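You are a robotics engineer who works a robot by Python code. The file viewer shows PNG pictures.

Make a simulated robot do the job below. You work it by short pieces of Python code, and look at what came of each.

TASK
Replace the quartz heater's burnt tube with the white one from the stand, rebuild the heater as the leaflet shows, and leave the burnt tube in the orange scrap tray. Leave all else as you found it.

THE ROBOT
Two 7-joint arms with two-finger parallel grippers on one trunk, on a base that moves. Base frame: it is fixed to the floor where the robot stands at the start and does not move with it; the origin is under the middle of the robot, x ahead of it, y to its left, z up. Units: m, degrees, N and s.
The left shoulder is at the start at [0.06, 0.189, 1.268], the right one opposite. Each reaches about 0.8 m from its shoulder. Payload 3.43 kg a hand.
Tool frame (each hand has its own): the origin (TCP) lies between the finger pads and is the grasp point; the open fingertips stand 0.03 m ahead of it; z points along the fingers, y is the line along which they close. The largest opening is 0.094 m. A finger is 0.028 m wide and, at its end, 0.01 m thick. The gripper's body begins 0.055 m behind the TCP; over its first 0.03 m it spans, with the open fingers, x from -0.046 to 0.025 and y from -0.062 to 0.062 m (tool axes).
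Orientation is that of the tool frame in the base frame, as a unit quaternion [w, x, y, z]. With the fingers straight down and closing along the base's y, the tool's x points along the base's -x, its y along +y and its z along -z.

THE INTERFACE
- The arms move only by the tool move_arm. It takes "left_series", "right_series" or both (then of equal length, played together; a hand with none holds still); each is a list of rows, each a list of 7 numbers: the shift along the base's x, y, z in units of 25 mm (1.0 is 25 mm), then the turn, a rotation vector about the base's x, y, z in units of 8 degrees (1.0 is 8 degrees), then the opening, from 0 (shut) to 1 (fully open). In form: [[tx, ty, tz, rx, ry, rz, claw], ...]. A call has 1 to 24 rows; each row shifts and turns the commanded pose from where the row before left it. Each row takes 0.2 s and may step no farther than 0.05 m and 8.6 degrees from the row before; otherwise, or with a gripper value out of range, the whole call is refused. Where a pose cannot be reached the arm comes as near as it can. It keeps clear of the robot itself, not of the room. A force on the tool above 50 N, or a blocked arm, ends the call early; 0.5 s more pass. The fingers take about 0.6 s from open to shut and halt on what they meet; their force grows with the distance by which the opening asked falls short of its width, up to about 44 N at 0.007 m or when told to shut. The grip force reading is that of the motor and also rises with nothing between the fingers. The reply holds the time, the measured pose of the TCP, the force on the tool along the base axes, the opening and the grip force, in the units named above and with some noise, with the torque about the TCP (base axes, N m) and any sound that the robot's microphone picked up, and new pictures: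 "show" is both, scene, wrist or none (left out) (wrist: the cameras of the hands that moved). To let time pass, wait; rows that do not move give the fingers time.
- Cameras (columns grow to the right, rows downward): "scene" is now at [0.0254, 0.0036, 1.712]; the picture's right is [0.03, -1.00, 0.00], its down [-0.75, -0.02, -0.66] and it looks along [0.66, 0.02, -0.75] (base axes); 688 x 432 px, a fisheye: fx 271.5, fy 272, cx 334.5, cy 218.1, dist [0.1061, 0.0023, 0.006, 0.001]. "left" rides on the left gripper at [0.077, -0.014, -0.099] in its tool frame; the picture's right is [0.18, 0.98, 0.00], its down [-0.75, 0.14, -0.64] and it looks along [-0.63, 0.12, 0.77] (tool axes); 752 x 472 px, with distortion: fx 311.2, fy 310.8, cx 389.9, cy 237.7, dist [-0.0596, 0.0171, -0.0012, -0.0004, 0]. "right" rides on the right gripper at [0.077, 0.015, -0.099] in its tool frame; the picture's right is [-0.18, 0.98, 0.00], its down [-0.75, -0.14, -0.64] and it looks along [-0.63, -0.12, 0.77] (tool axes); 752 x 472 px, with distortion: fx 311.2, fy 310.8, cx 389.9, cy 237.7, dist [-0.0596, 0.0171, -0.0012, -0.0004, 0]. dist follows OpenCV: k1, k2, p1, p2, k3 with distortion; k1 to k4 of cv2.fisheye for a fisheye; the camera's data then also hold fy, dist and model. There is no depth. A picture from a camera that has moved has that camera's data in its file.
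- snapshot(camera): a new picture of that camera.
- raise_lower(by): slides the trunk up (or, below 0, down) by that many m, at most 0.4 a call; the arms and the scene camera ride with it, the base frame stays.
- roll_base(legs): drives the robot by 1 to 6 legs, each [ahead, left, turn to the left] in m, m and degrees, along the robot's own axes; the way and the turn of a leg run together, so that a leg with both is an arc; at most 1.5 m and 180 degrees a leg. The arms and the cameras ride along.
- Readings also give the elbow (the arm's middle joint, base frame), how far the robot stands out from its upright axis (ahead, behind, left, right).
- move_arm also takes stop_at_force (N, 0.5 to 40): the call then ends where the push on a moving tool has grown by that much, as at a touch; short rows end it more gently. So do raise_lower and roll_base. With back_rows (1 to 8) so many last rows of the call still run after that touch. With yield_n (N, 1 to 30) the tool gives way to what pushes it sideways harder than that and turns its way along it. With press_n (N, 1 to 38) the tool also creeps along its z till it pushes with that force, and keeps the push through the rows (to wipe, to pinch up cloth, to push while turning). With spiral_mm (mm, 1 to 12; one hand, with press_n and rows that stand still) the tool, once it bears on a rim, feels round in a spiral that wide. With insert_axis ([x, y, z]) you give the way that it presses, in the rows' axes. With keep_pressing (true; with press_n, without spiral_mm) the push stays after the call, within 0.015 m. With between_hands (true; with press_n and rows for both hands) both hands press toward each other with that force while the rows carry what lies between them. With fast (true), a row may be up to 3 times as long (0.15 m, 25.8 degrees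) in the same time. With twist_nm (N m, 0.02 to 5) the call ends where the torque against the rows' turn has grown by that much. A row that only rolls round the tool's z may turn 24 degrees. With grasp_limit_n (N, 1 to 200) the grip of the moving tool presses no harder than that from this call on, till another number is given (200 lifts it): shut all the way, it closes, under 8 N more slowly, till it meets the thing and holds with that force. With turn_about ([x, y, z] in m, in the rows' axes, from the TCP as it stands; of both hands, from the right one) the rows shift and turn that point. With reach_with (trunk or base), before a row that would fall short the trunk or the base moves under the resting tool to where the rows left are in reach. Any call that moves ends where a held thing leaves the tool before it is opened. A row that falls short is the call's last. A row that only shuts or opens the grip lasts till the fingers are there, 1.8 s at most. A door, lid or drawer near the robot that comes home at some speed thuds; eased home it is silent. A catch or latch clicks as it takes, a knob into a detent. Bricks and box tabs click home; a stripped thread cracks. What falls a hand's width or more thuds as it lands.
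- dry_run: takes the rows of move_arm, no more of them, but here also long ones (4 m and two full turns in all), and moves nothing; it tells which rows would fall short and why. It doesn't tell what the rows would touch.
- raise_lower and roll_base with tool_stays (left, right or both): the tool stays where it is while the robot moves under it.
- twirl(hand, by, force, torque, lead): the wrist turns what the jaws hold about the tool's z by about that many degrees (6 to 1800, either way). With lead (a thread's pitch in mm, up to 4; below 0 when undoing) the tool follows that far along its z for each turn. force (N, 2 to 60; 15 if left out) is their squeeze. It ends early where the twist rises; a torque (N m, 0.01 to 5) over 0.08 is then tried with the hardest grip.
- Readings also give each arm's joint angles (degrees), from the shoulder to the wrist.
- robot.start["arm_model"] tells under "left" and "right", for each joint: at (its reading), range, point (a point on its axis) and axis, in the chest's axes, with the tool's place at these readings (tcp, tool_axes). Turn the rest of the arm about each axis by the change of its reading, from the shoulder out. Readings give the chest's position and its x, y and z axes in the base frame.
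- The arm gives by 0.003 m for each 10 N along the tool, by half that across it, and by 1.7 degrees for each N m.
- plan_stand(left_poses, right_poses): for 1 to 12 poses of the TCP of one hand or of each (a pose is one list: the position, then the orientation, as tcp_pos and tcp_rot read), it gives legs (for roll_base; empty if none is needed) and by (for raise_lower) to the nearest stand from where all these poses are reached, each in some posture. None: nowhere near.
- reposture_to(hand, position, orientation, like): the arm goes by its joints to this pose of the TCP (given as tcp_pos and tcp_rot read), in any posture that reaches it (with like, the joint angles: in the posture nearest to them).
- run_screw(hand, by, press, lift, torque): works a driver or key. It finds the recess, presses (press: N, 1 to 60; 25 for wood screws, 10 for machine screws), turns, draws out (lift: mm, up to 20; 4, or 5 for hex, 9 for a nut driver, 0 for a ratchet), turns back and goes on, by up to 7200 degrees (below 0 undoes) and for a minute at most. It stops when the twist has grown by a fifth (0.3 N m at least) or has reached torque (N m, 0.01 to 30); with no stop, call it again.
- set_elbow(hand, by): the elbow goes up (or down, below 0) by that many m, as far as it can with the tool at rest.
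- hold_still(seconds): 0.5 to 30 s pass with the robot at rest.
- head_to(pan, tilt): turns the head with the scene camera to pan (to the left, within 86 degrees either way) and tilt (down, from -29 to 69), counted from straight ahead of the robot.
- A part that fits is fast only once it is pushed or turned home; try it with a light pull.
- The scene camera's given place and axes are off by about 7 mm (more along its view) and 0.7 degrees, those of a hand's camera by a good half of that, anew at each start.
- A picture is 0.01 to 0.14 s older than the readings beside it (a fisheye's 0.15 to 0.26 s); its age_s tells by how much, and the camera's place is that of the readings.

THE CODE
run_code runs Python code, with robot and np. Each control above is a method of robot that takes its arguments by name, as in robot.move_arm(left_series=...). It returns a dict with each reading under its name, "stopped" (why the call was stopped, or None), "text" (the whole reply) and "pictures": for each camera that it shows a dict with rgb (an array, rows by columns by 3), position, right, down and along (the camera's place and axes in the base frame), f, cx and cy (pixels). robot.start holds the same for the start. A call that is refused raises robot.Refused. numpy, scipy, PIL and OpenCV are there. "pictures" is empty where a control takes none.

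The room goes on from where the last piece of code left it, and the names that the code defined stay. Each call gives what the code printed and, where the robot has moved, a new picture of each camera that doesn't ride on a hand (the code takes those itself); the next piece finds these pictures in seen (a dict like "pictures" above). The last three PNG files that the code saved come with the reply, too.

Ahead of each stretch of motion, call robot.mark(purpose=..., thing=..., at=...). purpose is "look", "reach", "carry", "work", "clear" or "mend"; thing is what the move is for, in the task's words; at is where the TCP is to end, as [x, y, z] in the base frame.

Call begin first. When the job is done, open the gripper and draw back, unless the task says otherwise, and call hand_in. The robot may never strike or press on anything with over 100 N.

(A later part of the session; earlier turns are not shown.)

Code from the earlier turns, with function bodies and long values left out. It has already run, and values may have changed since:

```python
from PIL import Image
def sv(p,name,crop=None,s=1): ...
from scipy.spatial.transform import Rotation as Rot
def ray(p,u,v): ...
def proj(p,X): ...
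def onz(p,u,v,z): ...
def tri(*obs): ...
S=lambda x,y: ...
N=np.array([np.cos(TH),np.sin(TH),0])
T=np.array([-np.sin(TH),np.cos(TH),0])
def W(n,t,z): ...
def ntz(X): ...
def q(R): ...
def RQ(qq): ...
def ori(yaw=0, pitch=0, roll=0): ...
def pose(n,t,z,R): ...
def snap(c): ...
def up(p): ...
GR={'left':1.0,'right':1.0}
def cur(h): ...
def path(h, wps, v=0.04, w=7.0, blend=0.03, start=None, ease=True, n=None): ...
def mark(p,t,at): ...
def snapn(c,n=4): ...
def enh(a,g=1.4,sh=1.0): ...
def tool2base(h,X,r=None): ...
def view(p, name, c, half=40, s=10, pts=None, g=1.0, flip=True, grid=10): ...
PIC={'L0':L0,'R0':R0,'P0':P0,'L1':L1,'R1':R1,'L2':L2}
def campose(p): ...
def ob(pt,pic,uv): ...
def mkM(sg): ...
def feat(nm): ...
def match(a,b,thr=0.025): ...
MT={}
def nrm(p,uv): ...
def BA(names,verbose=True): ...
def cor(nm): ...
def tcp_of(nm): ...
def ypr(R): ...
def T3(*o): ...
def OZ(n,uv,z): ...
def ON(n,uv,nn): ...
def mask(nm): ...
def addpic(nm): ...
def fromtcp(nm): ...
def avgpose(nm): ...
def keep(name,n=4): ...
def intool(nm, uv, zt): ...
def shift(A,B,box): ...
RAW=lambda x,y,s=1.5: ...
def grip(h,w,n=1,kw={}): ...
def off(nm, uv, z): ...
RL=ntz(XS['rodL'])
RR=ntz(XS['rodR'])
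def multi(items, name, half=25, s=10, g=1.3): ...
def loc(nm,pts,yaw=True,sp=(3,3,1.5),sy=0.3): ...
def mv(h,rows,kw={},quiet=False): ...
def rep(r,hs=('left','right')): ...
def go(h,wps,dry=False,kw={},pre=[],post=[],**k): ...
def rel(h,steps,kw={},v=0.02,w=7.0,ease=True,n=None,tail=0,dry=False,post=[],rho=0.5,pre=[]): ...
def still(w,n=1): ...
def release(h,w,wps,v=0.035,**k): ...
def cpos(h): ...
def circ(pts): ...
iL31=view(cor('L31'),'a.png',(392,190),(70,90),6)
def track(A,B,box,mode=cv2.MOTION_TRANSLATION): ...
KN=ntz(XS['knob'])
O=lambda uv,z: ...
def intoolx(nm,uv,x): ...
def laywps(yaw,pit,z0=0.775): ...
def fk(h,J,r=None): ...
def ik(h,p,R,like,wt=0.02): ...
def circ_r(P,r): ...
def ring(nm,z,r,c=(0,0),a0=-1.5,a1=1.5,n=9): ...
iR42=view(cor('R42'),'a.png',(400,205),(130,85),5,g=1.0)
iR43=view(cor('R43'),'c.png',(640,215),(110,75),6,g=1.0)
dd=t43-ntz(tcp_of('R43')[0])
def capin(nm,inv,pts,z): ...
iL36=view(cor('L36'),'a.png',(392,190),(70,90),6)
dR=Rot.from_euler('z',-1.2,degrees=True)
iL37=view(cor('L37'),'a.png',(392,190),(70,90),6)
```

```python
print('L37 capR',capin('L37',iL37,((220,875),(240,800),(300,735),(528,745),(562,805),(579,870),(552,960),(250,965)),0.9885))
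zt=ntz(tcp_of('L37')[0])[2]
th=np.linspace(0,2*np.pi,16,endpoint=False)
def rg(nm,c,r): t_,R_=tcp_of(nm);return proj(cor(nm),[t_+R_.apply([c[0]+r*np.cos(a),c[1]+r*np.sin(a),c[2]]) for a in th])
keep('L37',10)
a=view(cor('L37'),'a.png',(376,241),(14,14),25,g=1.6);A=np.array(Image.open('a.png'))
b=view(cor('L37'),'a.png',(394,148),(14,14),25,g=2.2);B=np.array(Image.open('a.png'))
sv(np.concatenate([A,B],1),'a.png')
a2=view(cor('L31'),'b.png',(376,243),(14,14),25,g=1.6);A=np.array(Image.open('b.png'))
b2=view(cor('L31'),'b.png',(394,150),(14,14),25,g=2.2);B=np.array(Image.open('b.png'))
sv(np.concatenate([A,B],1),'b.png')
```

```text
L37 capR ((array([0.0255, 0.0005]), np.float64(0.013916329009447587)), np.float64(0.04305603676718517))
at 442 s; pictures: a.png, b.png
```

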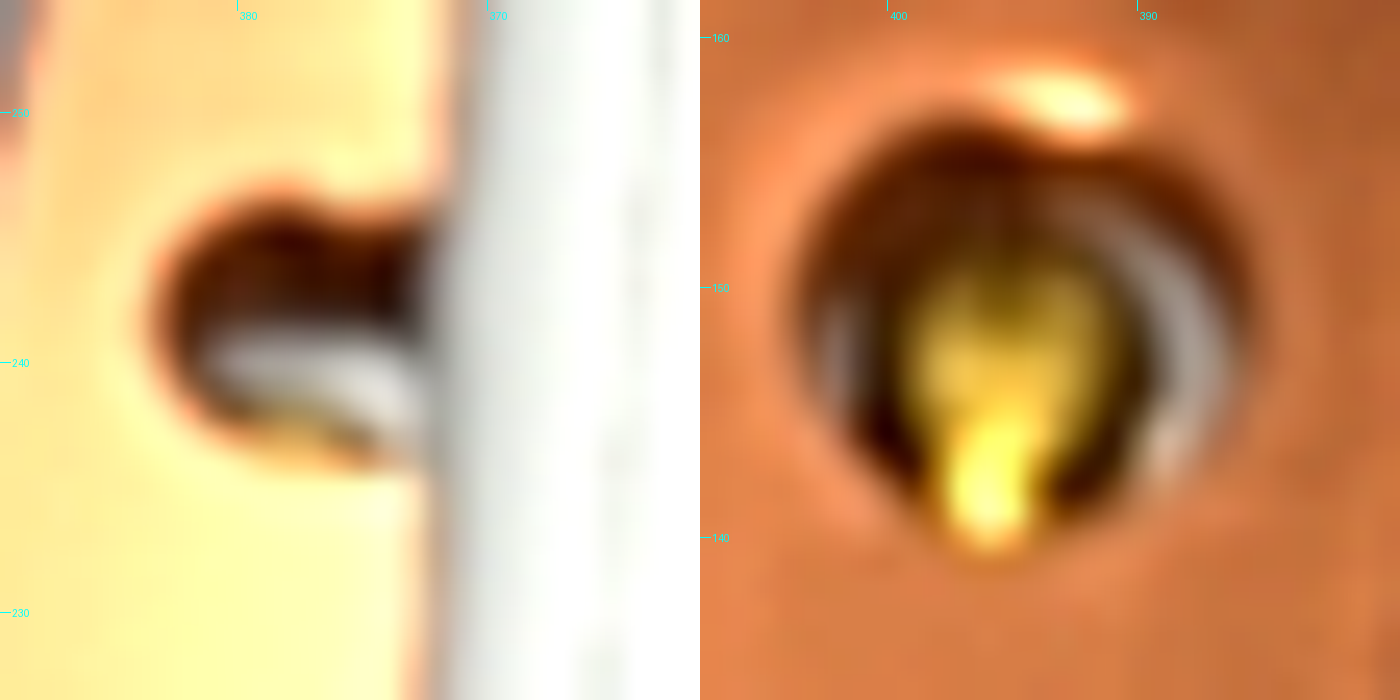

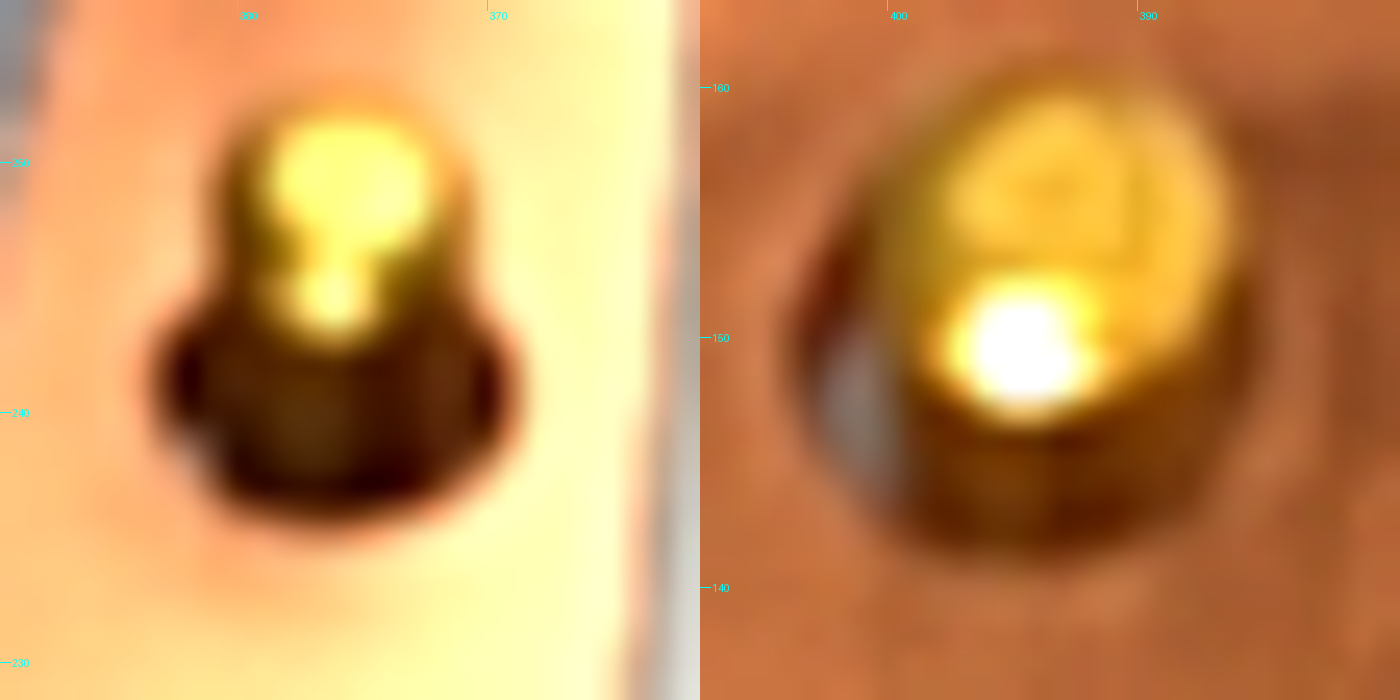

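```python
print('near hole',intool('L37',b(1025-700,325),0.0262),'pin',[intool('L37',b(1003-700,345),z) for z in(0.031,0.033)])
print('far hole',intool('L37',a(335,322),0.0254),'pin far edge',[intool('L37',a(295,392),z) for z in(0.031,0.033)])
print('ref L31: near hole',intool('L31',b2(325,330),0.026),'pin',intool('L31',b2(350,205),0.020),'far hole',intool('L31',a2(338,385),0.026),'pin',intool('L31',a2(345,178),0.020),'far edge',intool('L31',a2(345,95),0.020))
```

```text
near hole [ 0.0264 -0.      0.0262] pin [array([0.0248, 0.0007, 0.031 ]), array([0.024 , 0.0009, 0.033 ])]
far hole [-0.0258  0.0001  0.0254] pin far edge [array([-0.0284,  0.0012,  0.031 ]), array([-0.0301,  0.0014,  0.033 ])]
ref L31: near hole [0.0257 0.0001 0.026 ] pin [ 0.0261 -0.0005  0.02  ] far hole [-0.026  0.     0.026] pin [-0.0265  0.0002  0.02  ] far edge [-0.0288  0.0005  0.02  ]
at 442 s; pictures: none, as the robot has not moved
```

```python
r=rel('left',[((-0.0007,0.0011,0.0),None,None)],n=1,rho=1)
keep('L38',10)
def holes(nm):
    a=view(cor(nm),'a.png',(376,241),(14,14),25,g=1.6);A=np.array(Image.open('a.png'))
    b=view(cor(nm),'a.png',(394,148),(14,14),25,g=2.2);B=np.array(Image.open('a.png'))
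    sv(np.concatenate([A,B],1),'a.png');return a,b
a,b=holes('L38');print(track('L37','L38',(360,95,432,112)),track('L37','L38',(420,0,470,30)))
```

```text
left ntz [ 0.6917 -0.0249  1.0317] ypr [89.5  0.1 -0.1] F [ 0.2  0.  -1.3] Tq [ 0.   -0.02  0.  ] w 0.0152 g 12.0 J [-27.0, 63.6, -1.1, 88.7, -0.2, 28.7, 116.9]
t 442.0 stopped None chest z 1.3444 []
   track err mm [-0.1  0.4 -0.3]
(array([-1.98, -2.68]), 0.99) (array([-7.33,  1.75]), 0.38)
at 442 s; pictures: scene, a.png
```

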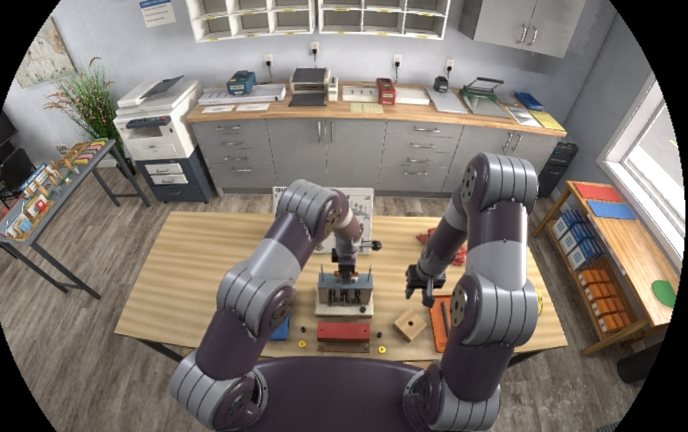

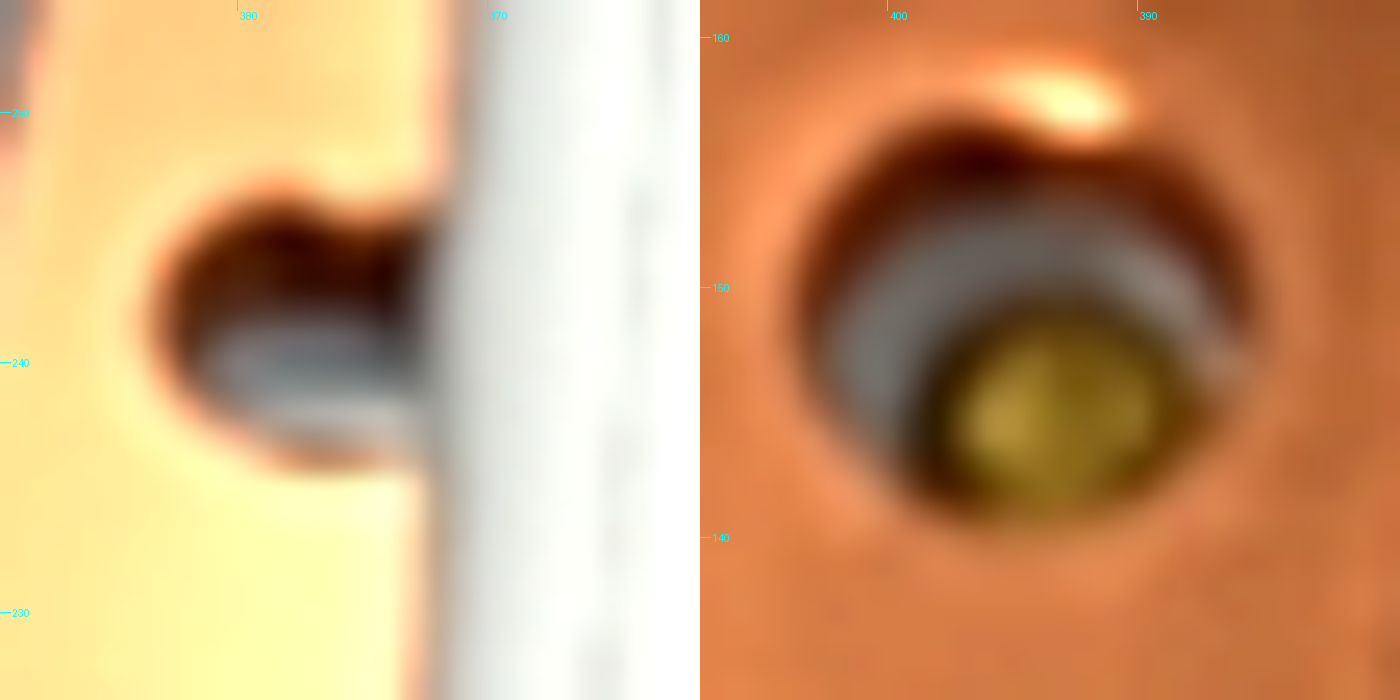

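```python
print([intool('L38',b(1058-700,415),z) for z in(0.031,0.033)])
r=rel('left',[((0,0,-0.0145),None,None)],v=0.0025,kw=dict(stop_at_force=3.5),ease=False,rho=1)
keep('L39',4);keep('R47',3)
iL39=view(cor('L39'),'a.png',(392,190),(70,90),6);iR47=view(cor('R47'),'b.png',(640,215),(110,75),6,g=1.0)
```

```text
[array([ 0.0259, -0.0005,  0.031 ]), array([ 0.0251, -0.0003,  0.033 ])]
left ntz [ 0.6939 -0.0242  1.0211] ypr [89.6 -0.  -0.2] F [-0.1  0.1  0.6] Tq [-0.02  0.02  0.04] w 0.0152 g 13.1 J [-27.0, 65.1, -0.8, 87.4, -0.1, 28.1, 116.8]
t 443.9 stopped stopped in row 6 (left hand): the force on the tool changed by as much as was asked; the commanded pose now lies on the row's line, as far along as the tool got chest z 1.3444 []
   track err mm [0. 0. 0.]
at 444 s; pictures: scene, a.png, b.png
```

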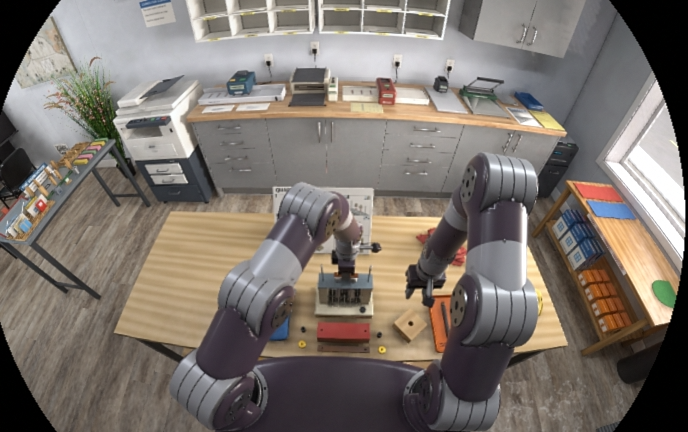

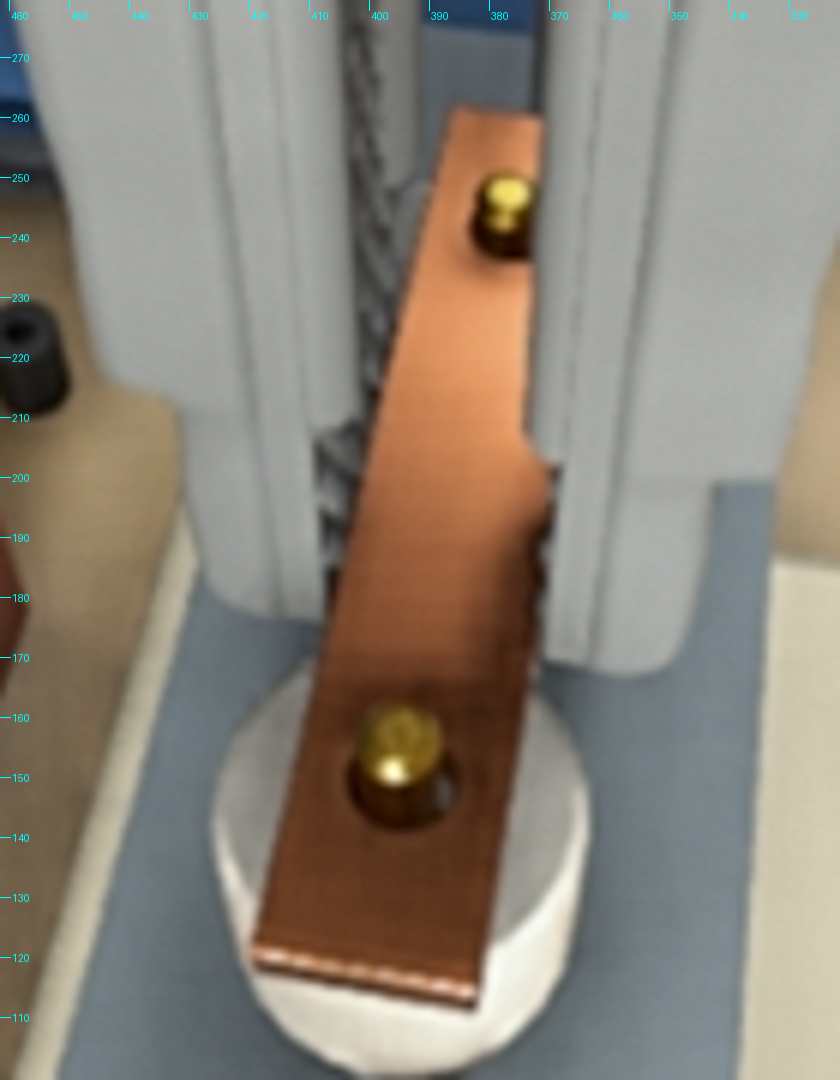

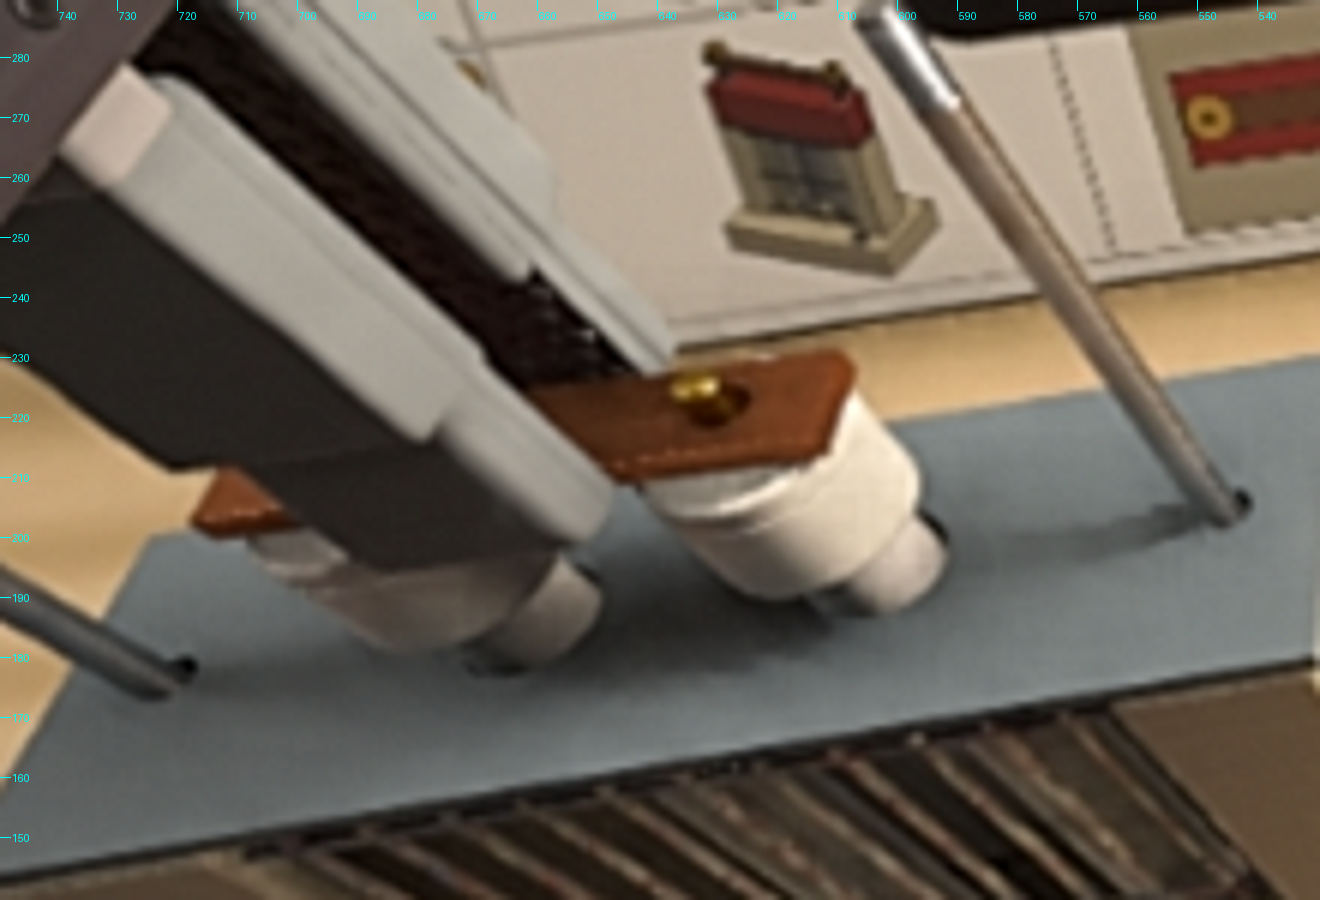

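```python
mark('reach','red hood',(0.559,-0.0319,0.8274))
p=cpos('left')
wps=[(p+[0,0,0.03],None,None,0.015),((0.66,-0.026,1.075),None,0.04),((0.59,-0.03,1.05),None,0.06),((0.56,-0.032,0.96),None,0.078),((0.559,-0.032,0.875),ori(90),0.08,0.03)]
GR['left']=0.028/0.094;go('left',wps,dry=True)
release('left',0.028,wps)
keep('L40',4);keep('R48',4);sv(up(PIC['L40']),'a.png',s=2);iR48=view(cor('R48'),'b.png',(640,215),(110,75),6,g=1.0)
```

```text
12 every row is in reach
left ntz [ 0.555  -0.0335  0.8761] ypr [89.7  0.2  0.5] F [0.1 0.1 0.4] Tq [0.   0.01 0.01] w 0.0823 g 0.1 J [-38.2, 76.4, 11.9, 91.3, 4.5, 0.7, 123.7]
t 447.6 stopped None chest z 1.3445 []
   track err mm [-4.  -1.5  1.1]
at 448 s; pictures: scene, a.png, b.png
```

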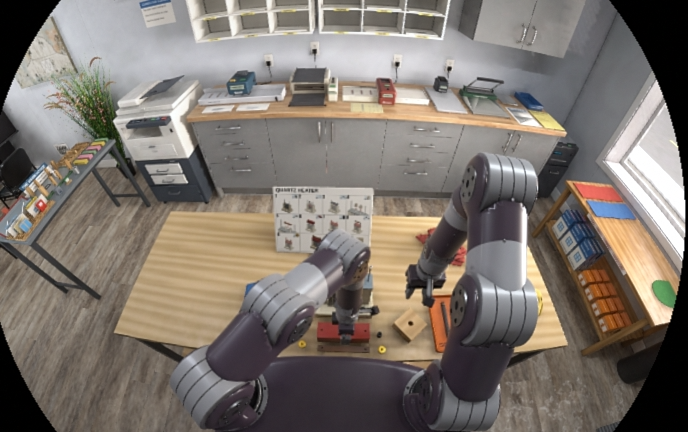

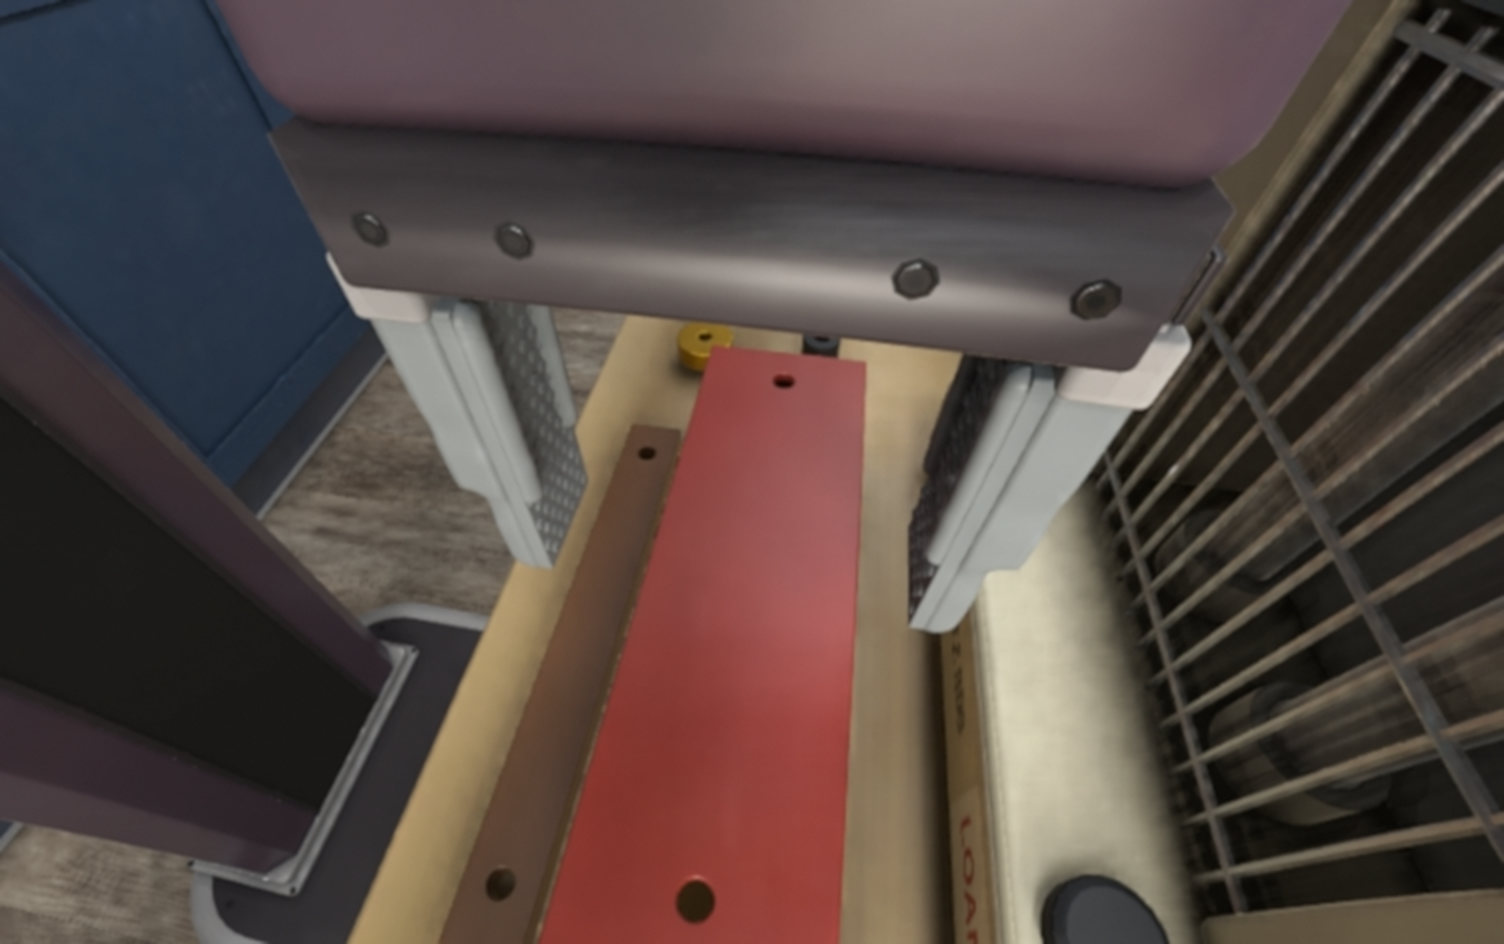

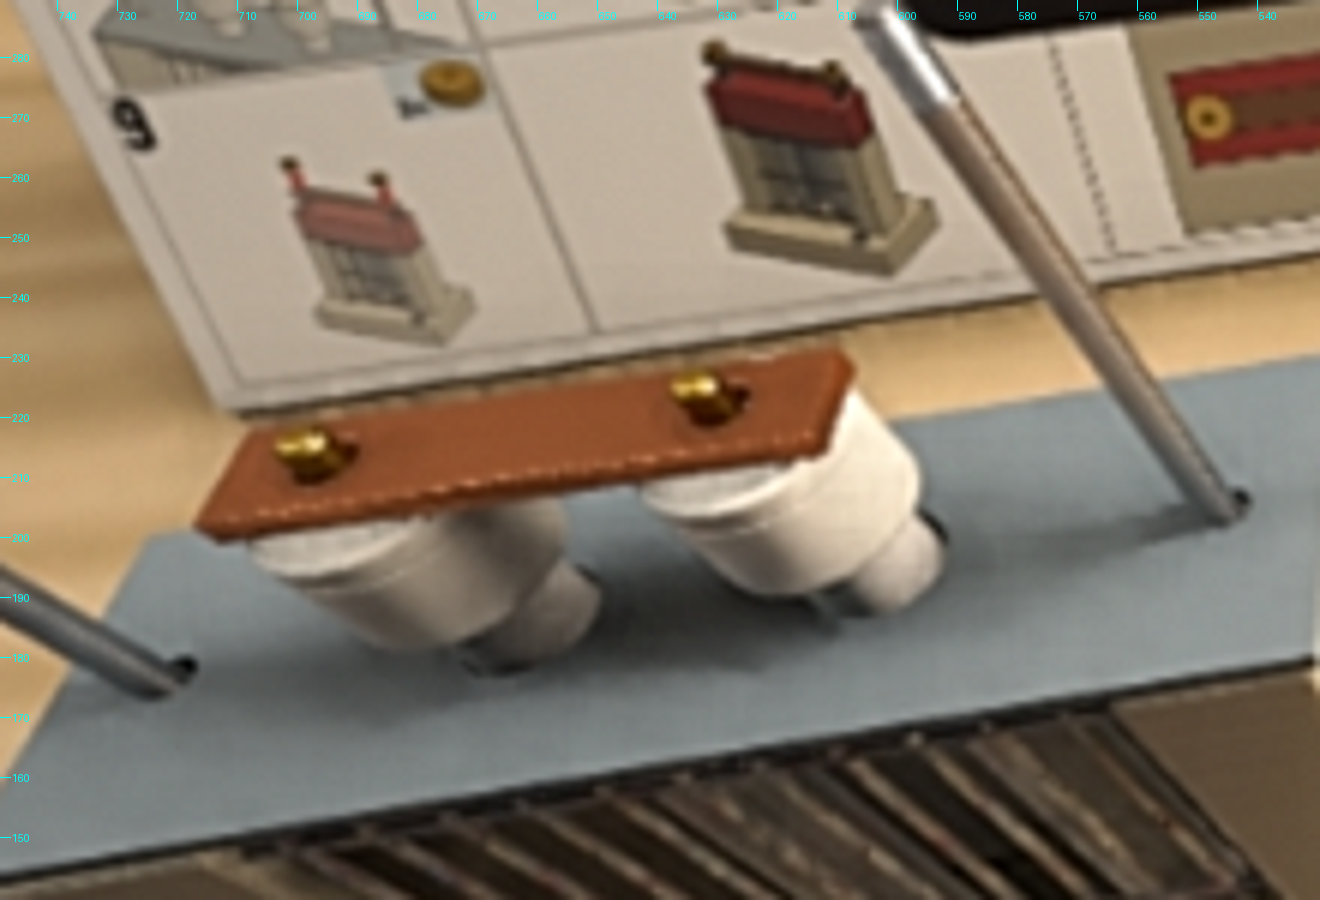

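```python
zh=0.8262
hf=OZ('L40',RAW(784,381,2),zh);hn=OZ('L40',RAW(696,901,2),zh);print(hf,hn,np.linalg.norm(hf-hn),np.degrees(np.arctan2(-(hf-hn)[0],(hf-hn)[1])))
print('ref',intool('L26',RAW(489,654),0.0015))
t,Rt=tcp_of('L40');u=(hf-hn)/np.linalg.norm(hf-hn);yw=90+np.degrees(np.arctan2(-u[0],u[1]))
d=hn+u*0.070+[0,0,0.002]-ntz(t);print(d,yw)
dR=ori(yw)*Rt.inv()
r=rel('left',[((d[0],d[1],-0.02),dR,0.078),(d,dR,0.07)],v=0.014,post=still(0,3),kw=dict(grasp_limit_n=25),rho=0.4)
keep('L41',4);sv(up(PIC['L41']),'a.png',s=1.5)
```

```text
[0.5588 0.0525 0.8262] [ 0.5589 -0.1029  0.8262] 0.1554631670358636 0.055685271355758126
ref [ 0.0714 -0.0002  0.0015]
[ 0.0036 -0.0003 -0.0476] 90.05568527135576
left ntz [ 0.5575 -0.0335  0.8262] ypr [89.9 -0.2  0. ] F [-0.6  0.4 -0.3] Tq [ 0.03  0.02 -0.02] w 0.0622 g 22.1 J [-38.3, 86.5, 9.3, 83.3, 5.9, 0.7, 122.6]
t 450.3 stopped None chest z 1.3445 []
   track err mm [-2.7 -0.4 -1.9]
at 450 s; pictures: scene, a.png
```

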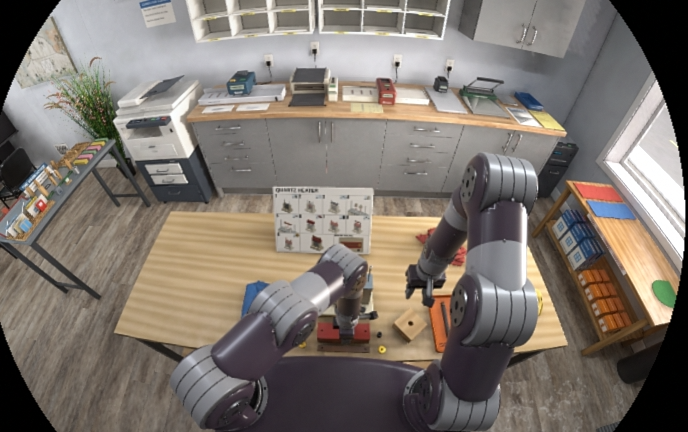

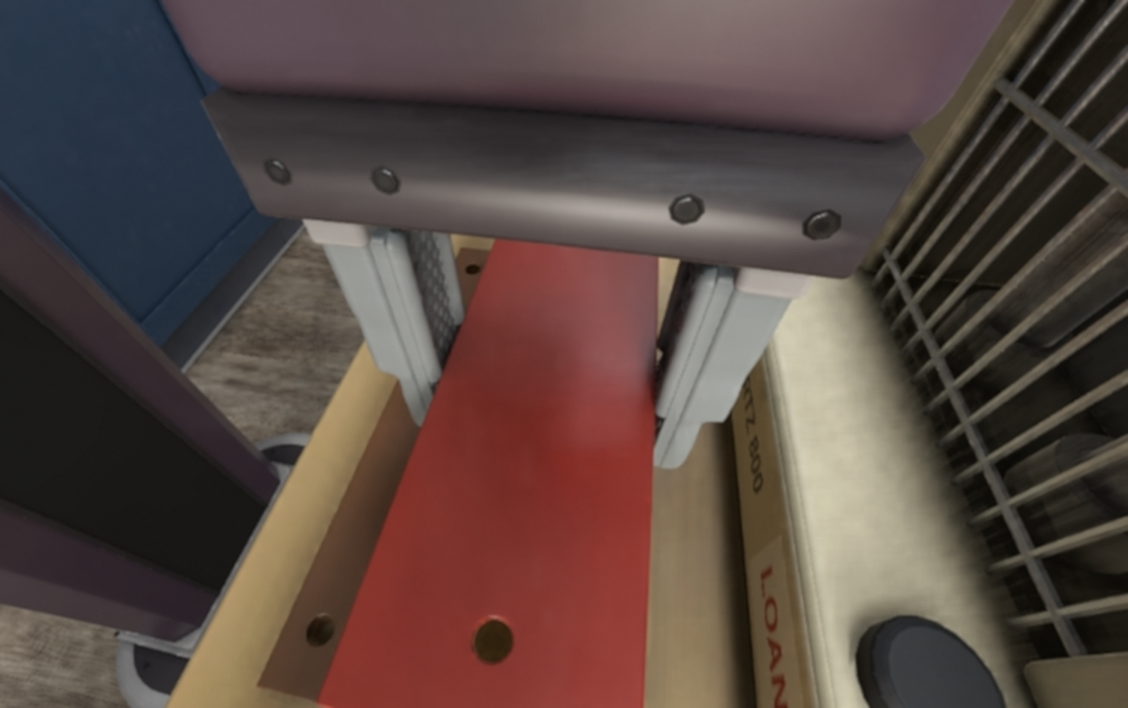

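```python
mark('carry','red hood',(0.6948,-0.0355,1.009))
p=cpos('left')
wps=[(p+[0,0,0.03],None,None,0.02),((0.56,-0.033,1.0),),((0.585,-0.033,1.105),),((0.65,-0.033,1.14),ori(90.55)),((0.6935,-0.033,1.13),None,None,0.025),((0.6935,-0.033,1.072),None,None,0.018)]
go('left',wps,dry=True);go('left',wps)
keep('L42',8);keep('R49',3);sv(up(PIC['L42']),'b.png',s=1.5);iL42=view(cor('L42'),'a.png',(423,45),(25,25),18,g=1.6);sv(up(PIC['R49']),'c.png',(0,120,330,430),3)
```

```text
17 every row is in reach
left ntz [ 0.6915 -0.034   1.071 ] ypr [90.5 -0.2 -0. ] F [-0.  -0.5 -1.8] Tq [-0.02  0.04  0.01] w 0.0622 g 21.9 J [-27.9, 57.7, -0.4, 89.7, 0.3, 32.6, 118.3]
t 454.1 stopped None chest z 1.3444 []
   track err mm [-2. -1. -1.]
at 454 s; pictures: scene, b.png, a.png, c.png
```

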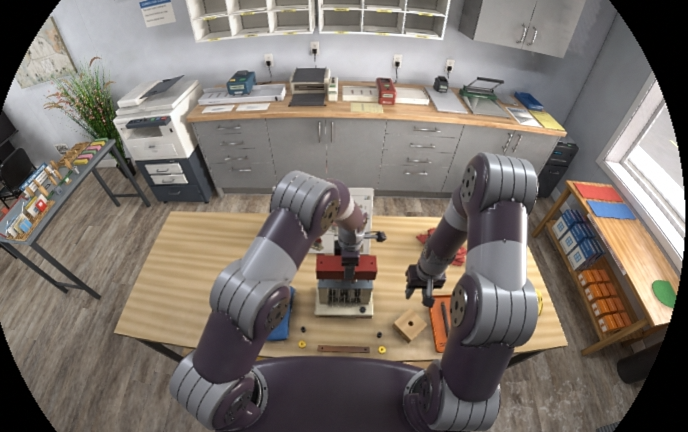

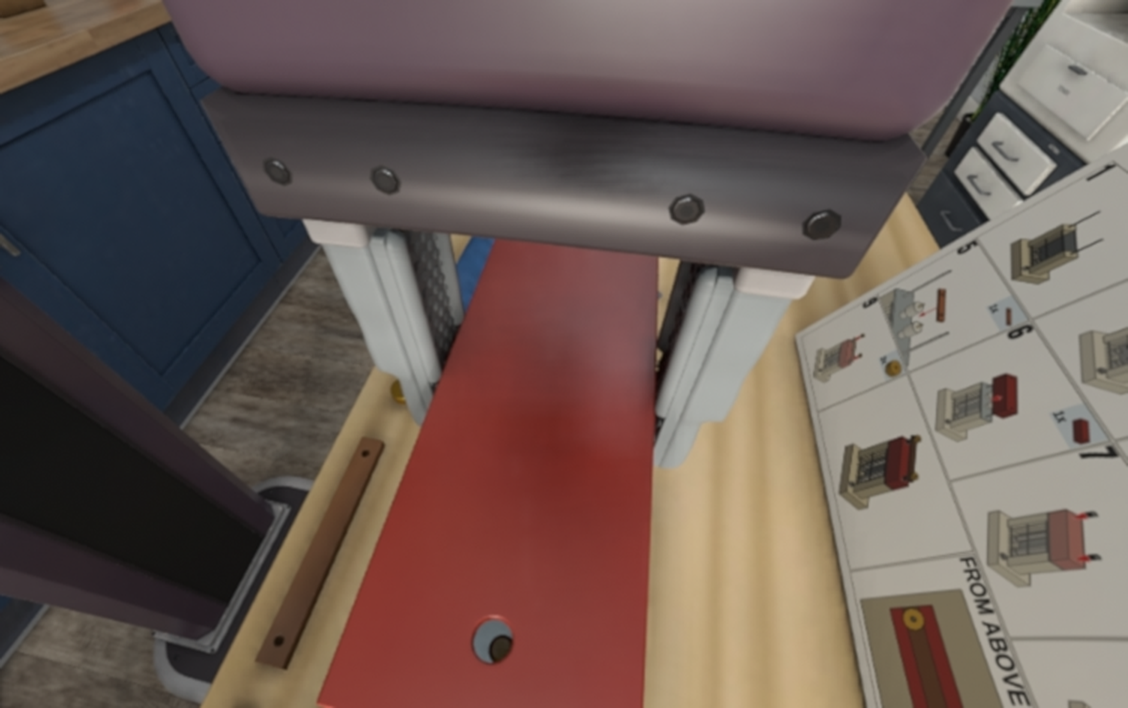

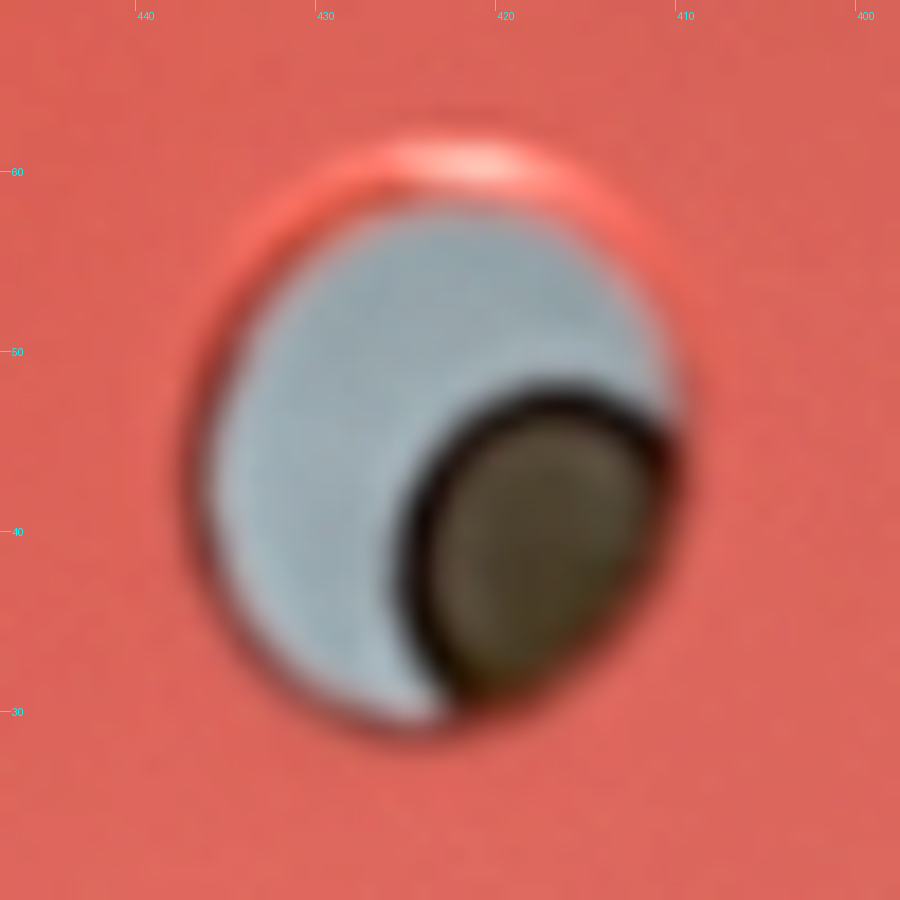

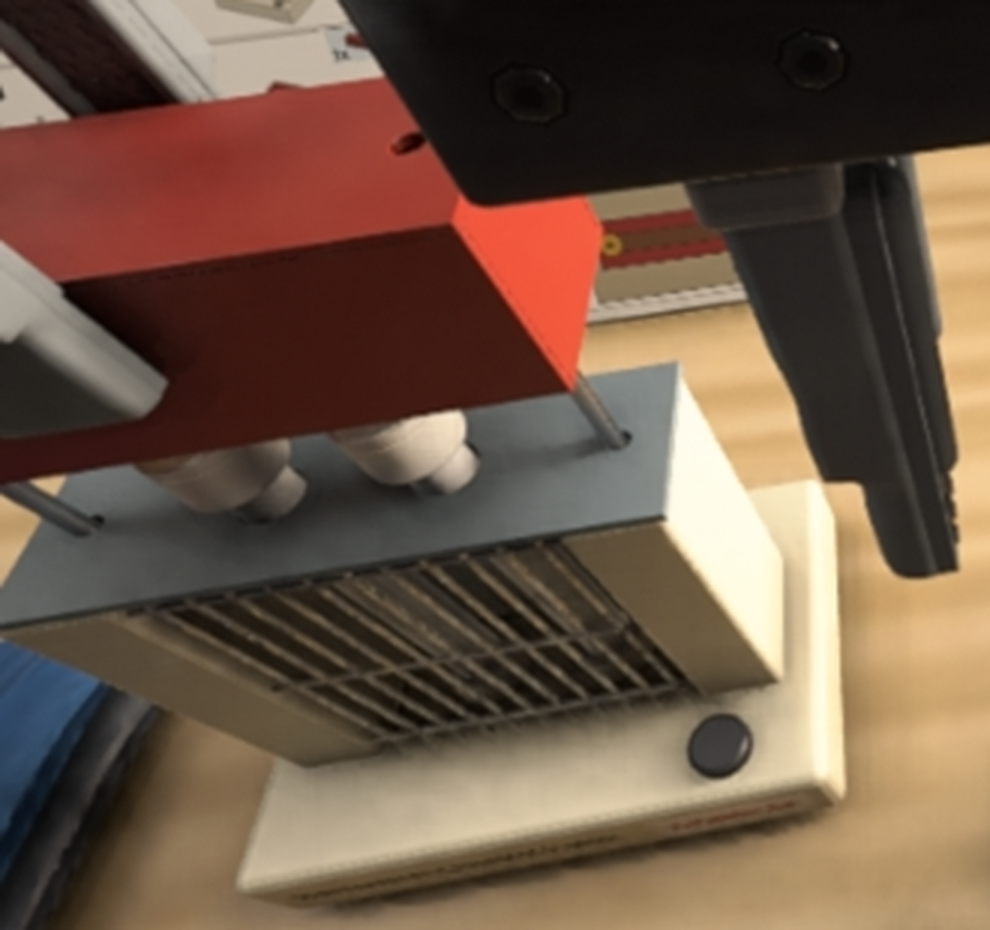

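```python
hole=intool('L42',iL42(437,452),0.001);rod=intool('L42',iL42(545,545),0.016);print(hole,rod,rod-hole)
def edgepts(nm,rows,side):
    a=PIC[nm]['rgb'].astype(float);red=a[...,0]-a[...,1]*1.3;out=[]
    for v in rows:
        x=red[v];u0=400 if v<120 else 380;th=(np.median(x[u0-10:u0+10]))
        u=u0
        while x[u]>x[u-3*side]*0.5 and 5<u<745: u+=side
        g=np.abs(np.diff(x[u-4:u+5]));out.append((u-4+0.5+(g**2*np.arange(8)).sum()/(g**2).sum(),v))
    return out
for nm in('L25','L42'):
    for side in(-1,1):
        e=edgepts(nm,[10,40,80,120,160,290,300],side);P=np.array([intool(nm,uv,0.001) for uv in e]);print(nm,side,(P[:,1]*1e3).round(1),(P[:,0]*1e3).round(0))
# yaw from the leaflet's picture
def relpose(a,b):
    m=match(a,b);pa,pb=cor(a),cor(b);m=[x for x in m if x[0][0]<240 and x[0][1]<300]
    # leaflet plane
    X=[];uv=[]
    for ua,ub,_ in m:
        o,d=ray(pa,*ua);s=(LEAF[0]-o)@LEAF[1]/(d@LEAF[1]);X.append(ntz(o+s*d));uv.append(ub)
    return list(zip(X,uv))
Pl=np.array([tri((cor('L2'),*x[0]),(cor('L3'),*x[1]))[0] for x in MT['L2','L3']]);Pl=Pl[(np.abs(ntz(Pl.T if False else Pl[0])*0).sum()+np.abs(Pl@N-1.0)<0.1)&(np.abs(Pl@T-0.08)<0.21)&(Pl[:,2]>0.8)&(Pl[:,2]<1.06)]
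c0=Pl.mean(0);nv=np.linalg.svd(Pl-c0)[2][2];LEAF=(c0,nv);print(len(Pl),ntz(c0),ntz(nv),np.std((Pl-c0)@nv))
```

```text
[ 0.0692 -0.0004  0.001 ] [ 0.0686 -0.0009  0.016 ] [-0.0006 -0.0005  0.015 ]
L25 -1 [-28.5 -28.5 -28.6 -28.6 -28.5 -28.5 -24.1] [ 72.  65.  55.  42.  28. -42. -49.]
L25 1 [28.2 -3.5 28.3 28.1 28.2 28.4 28.3] [ 83.  70.  65.  53.  39. -31. -39.]
L42 -1 [-28.7 -28.7 -28.7 -28.6 -28.5 -28.3 -28.2] [ 72.  65.  55.  42.  28. -42. -49.]
L42 1 [27.8 -4.  27.9 27.9 28.  28.6 28.6] [ 83.  70.  65.  53.  39. -31. -39.]
269 [1.0257 0.0971 0.9494] [ 0.8673  0.0047 -0.4977] 0.0021143114051191125
at 454 s; pictures: none, as the robot has not moved
```

```python
r=rel('left',[((0.0005,0.0004,-0.005),None,None,0.003),((0.0005,0.0004,-0.02),None,None,0.004),((0.0005,0.0004,-0.068),None,None,0.006)],kw=dict(stop_at_force=5),ease=False,rho=0.8)
keep('L43',4);keep('R50',3);sv(up(PIC['L43']),'b.png',s=1.5);sv(up(PIC['R50']),'c.png',(0,120,330,430),3)
```

```text
left ntz [ 0.6932 -0.0332  1.0458] ypr [90.5 -0.2 -0. ] F [ 0.9 -0.5 -0.7] Tq [-0.1  -0.03  0.04] w 0.0622 g 21.9 J [-27.8, 60.8, 0.7, 87.7, 0.4, 30.5, 118.1]
t 456.3 stopped stopped in row 8 (left hand): the force on the tool changed by as much as was asked; the commanded pose now lies on the row's line, as far along as the tool got chest z 1.3444 []
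   track err mm [0. 0. 0.]
at 456 s; pictures: scene, b.png, c.png
```

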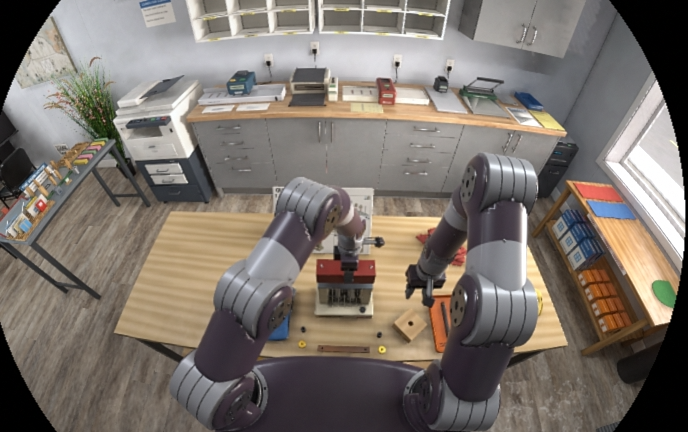

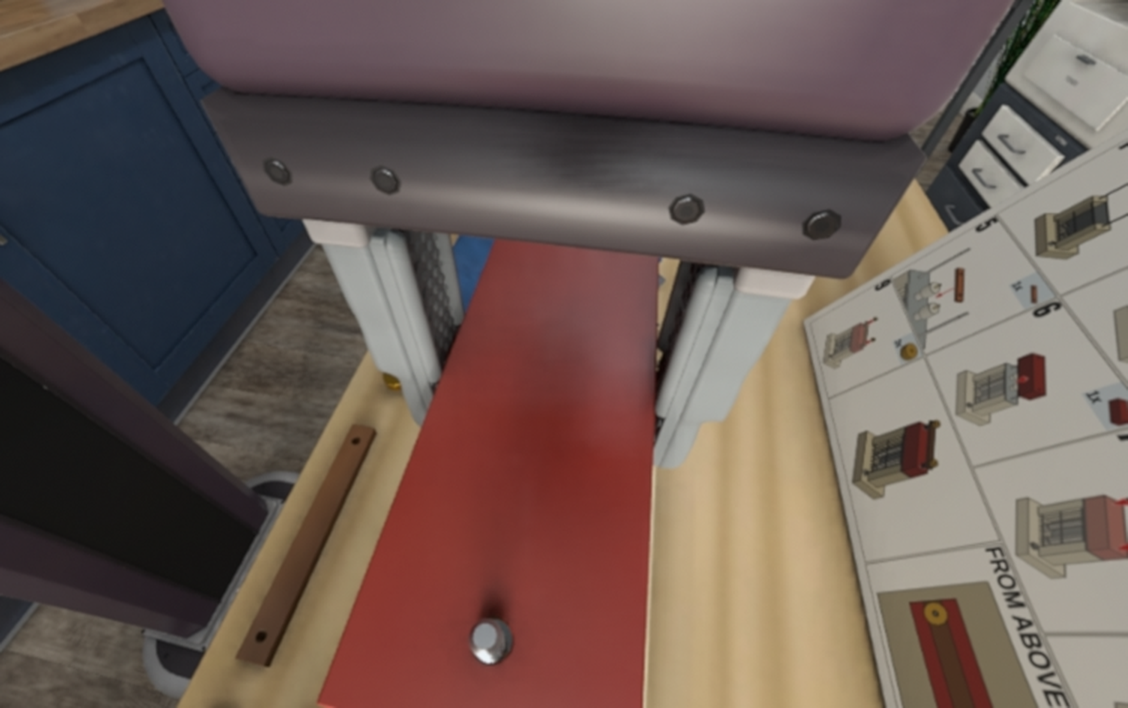

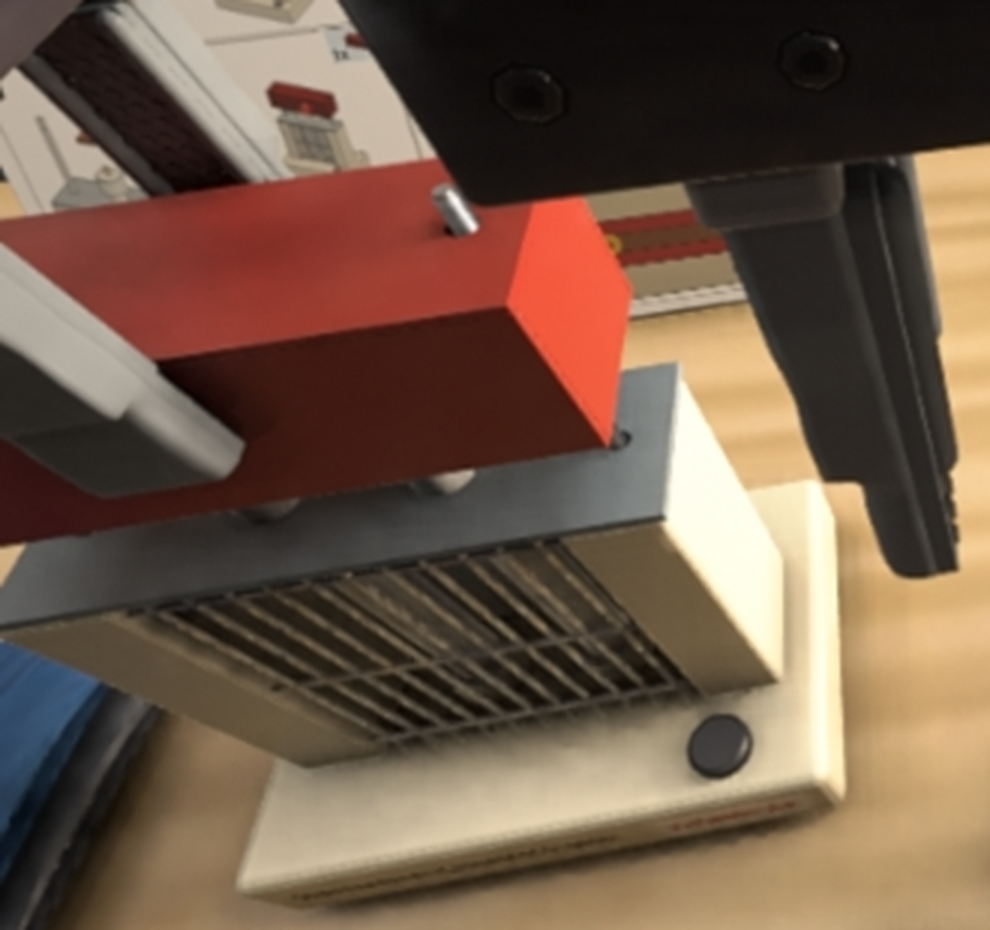

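```python
keep('L43',8);keep('R50',6);keep('P5',6)
iL43=view(cor('L43'),'a.png',(423,45),(25,25),18,g=1.6);c=proj(cor('R50'),W(RR[0],RR[1],1.046))[0];iR50=view(cor('R50'),'b.png',c,(20,20),20,g=1.3);sv(PIC['P5'],'c.png',(300,240,390,320),10)
```

```text
at 456 s; pictures: a.png, b.png, c.png
```

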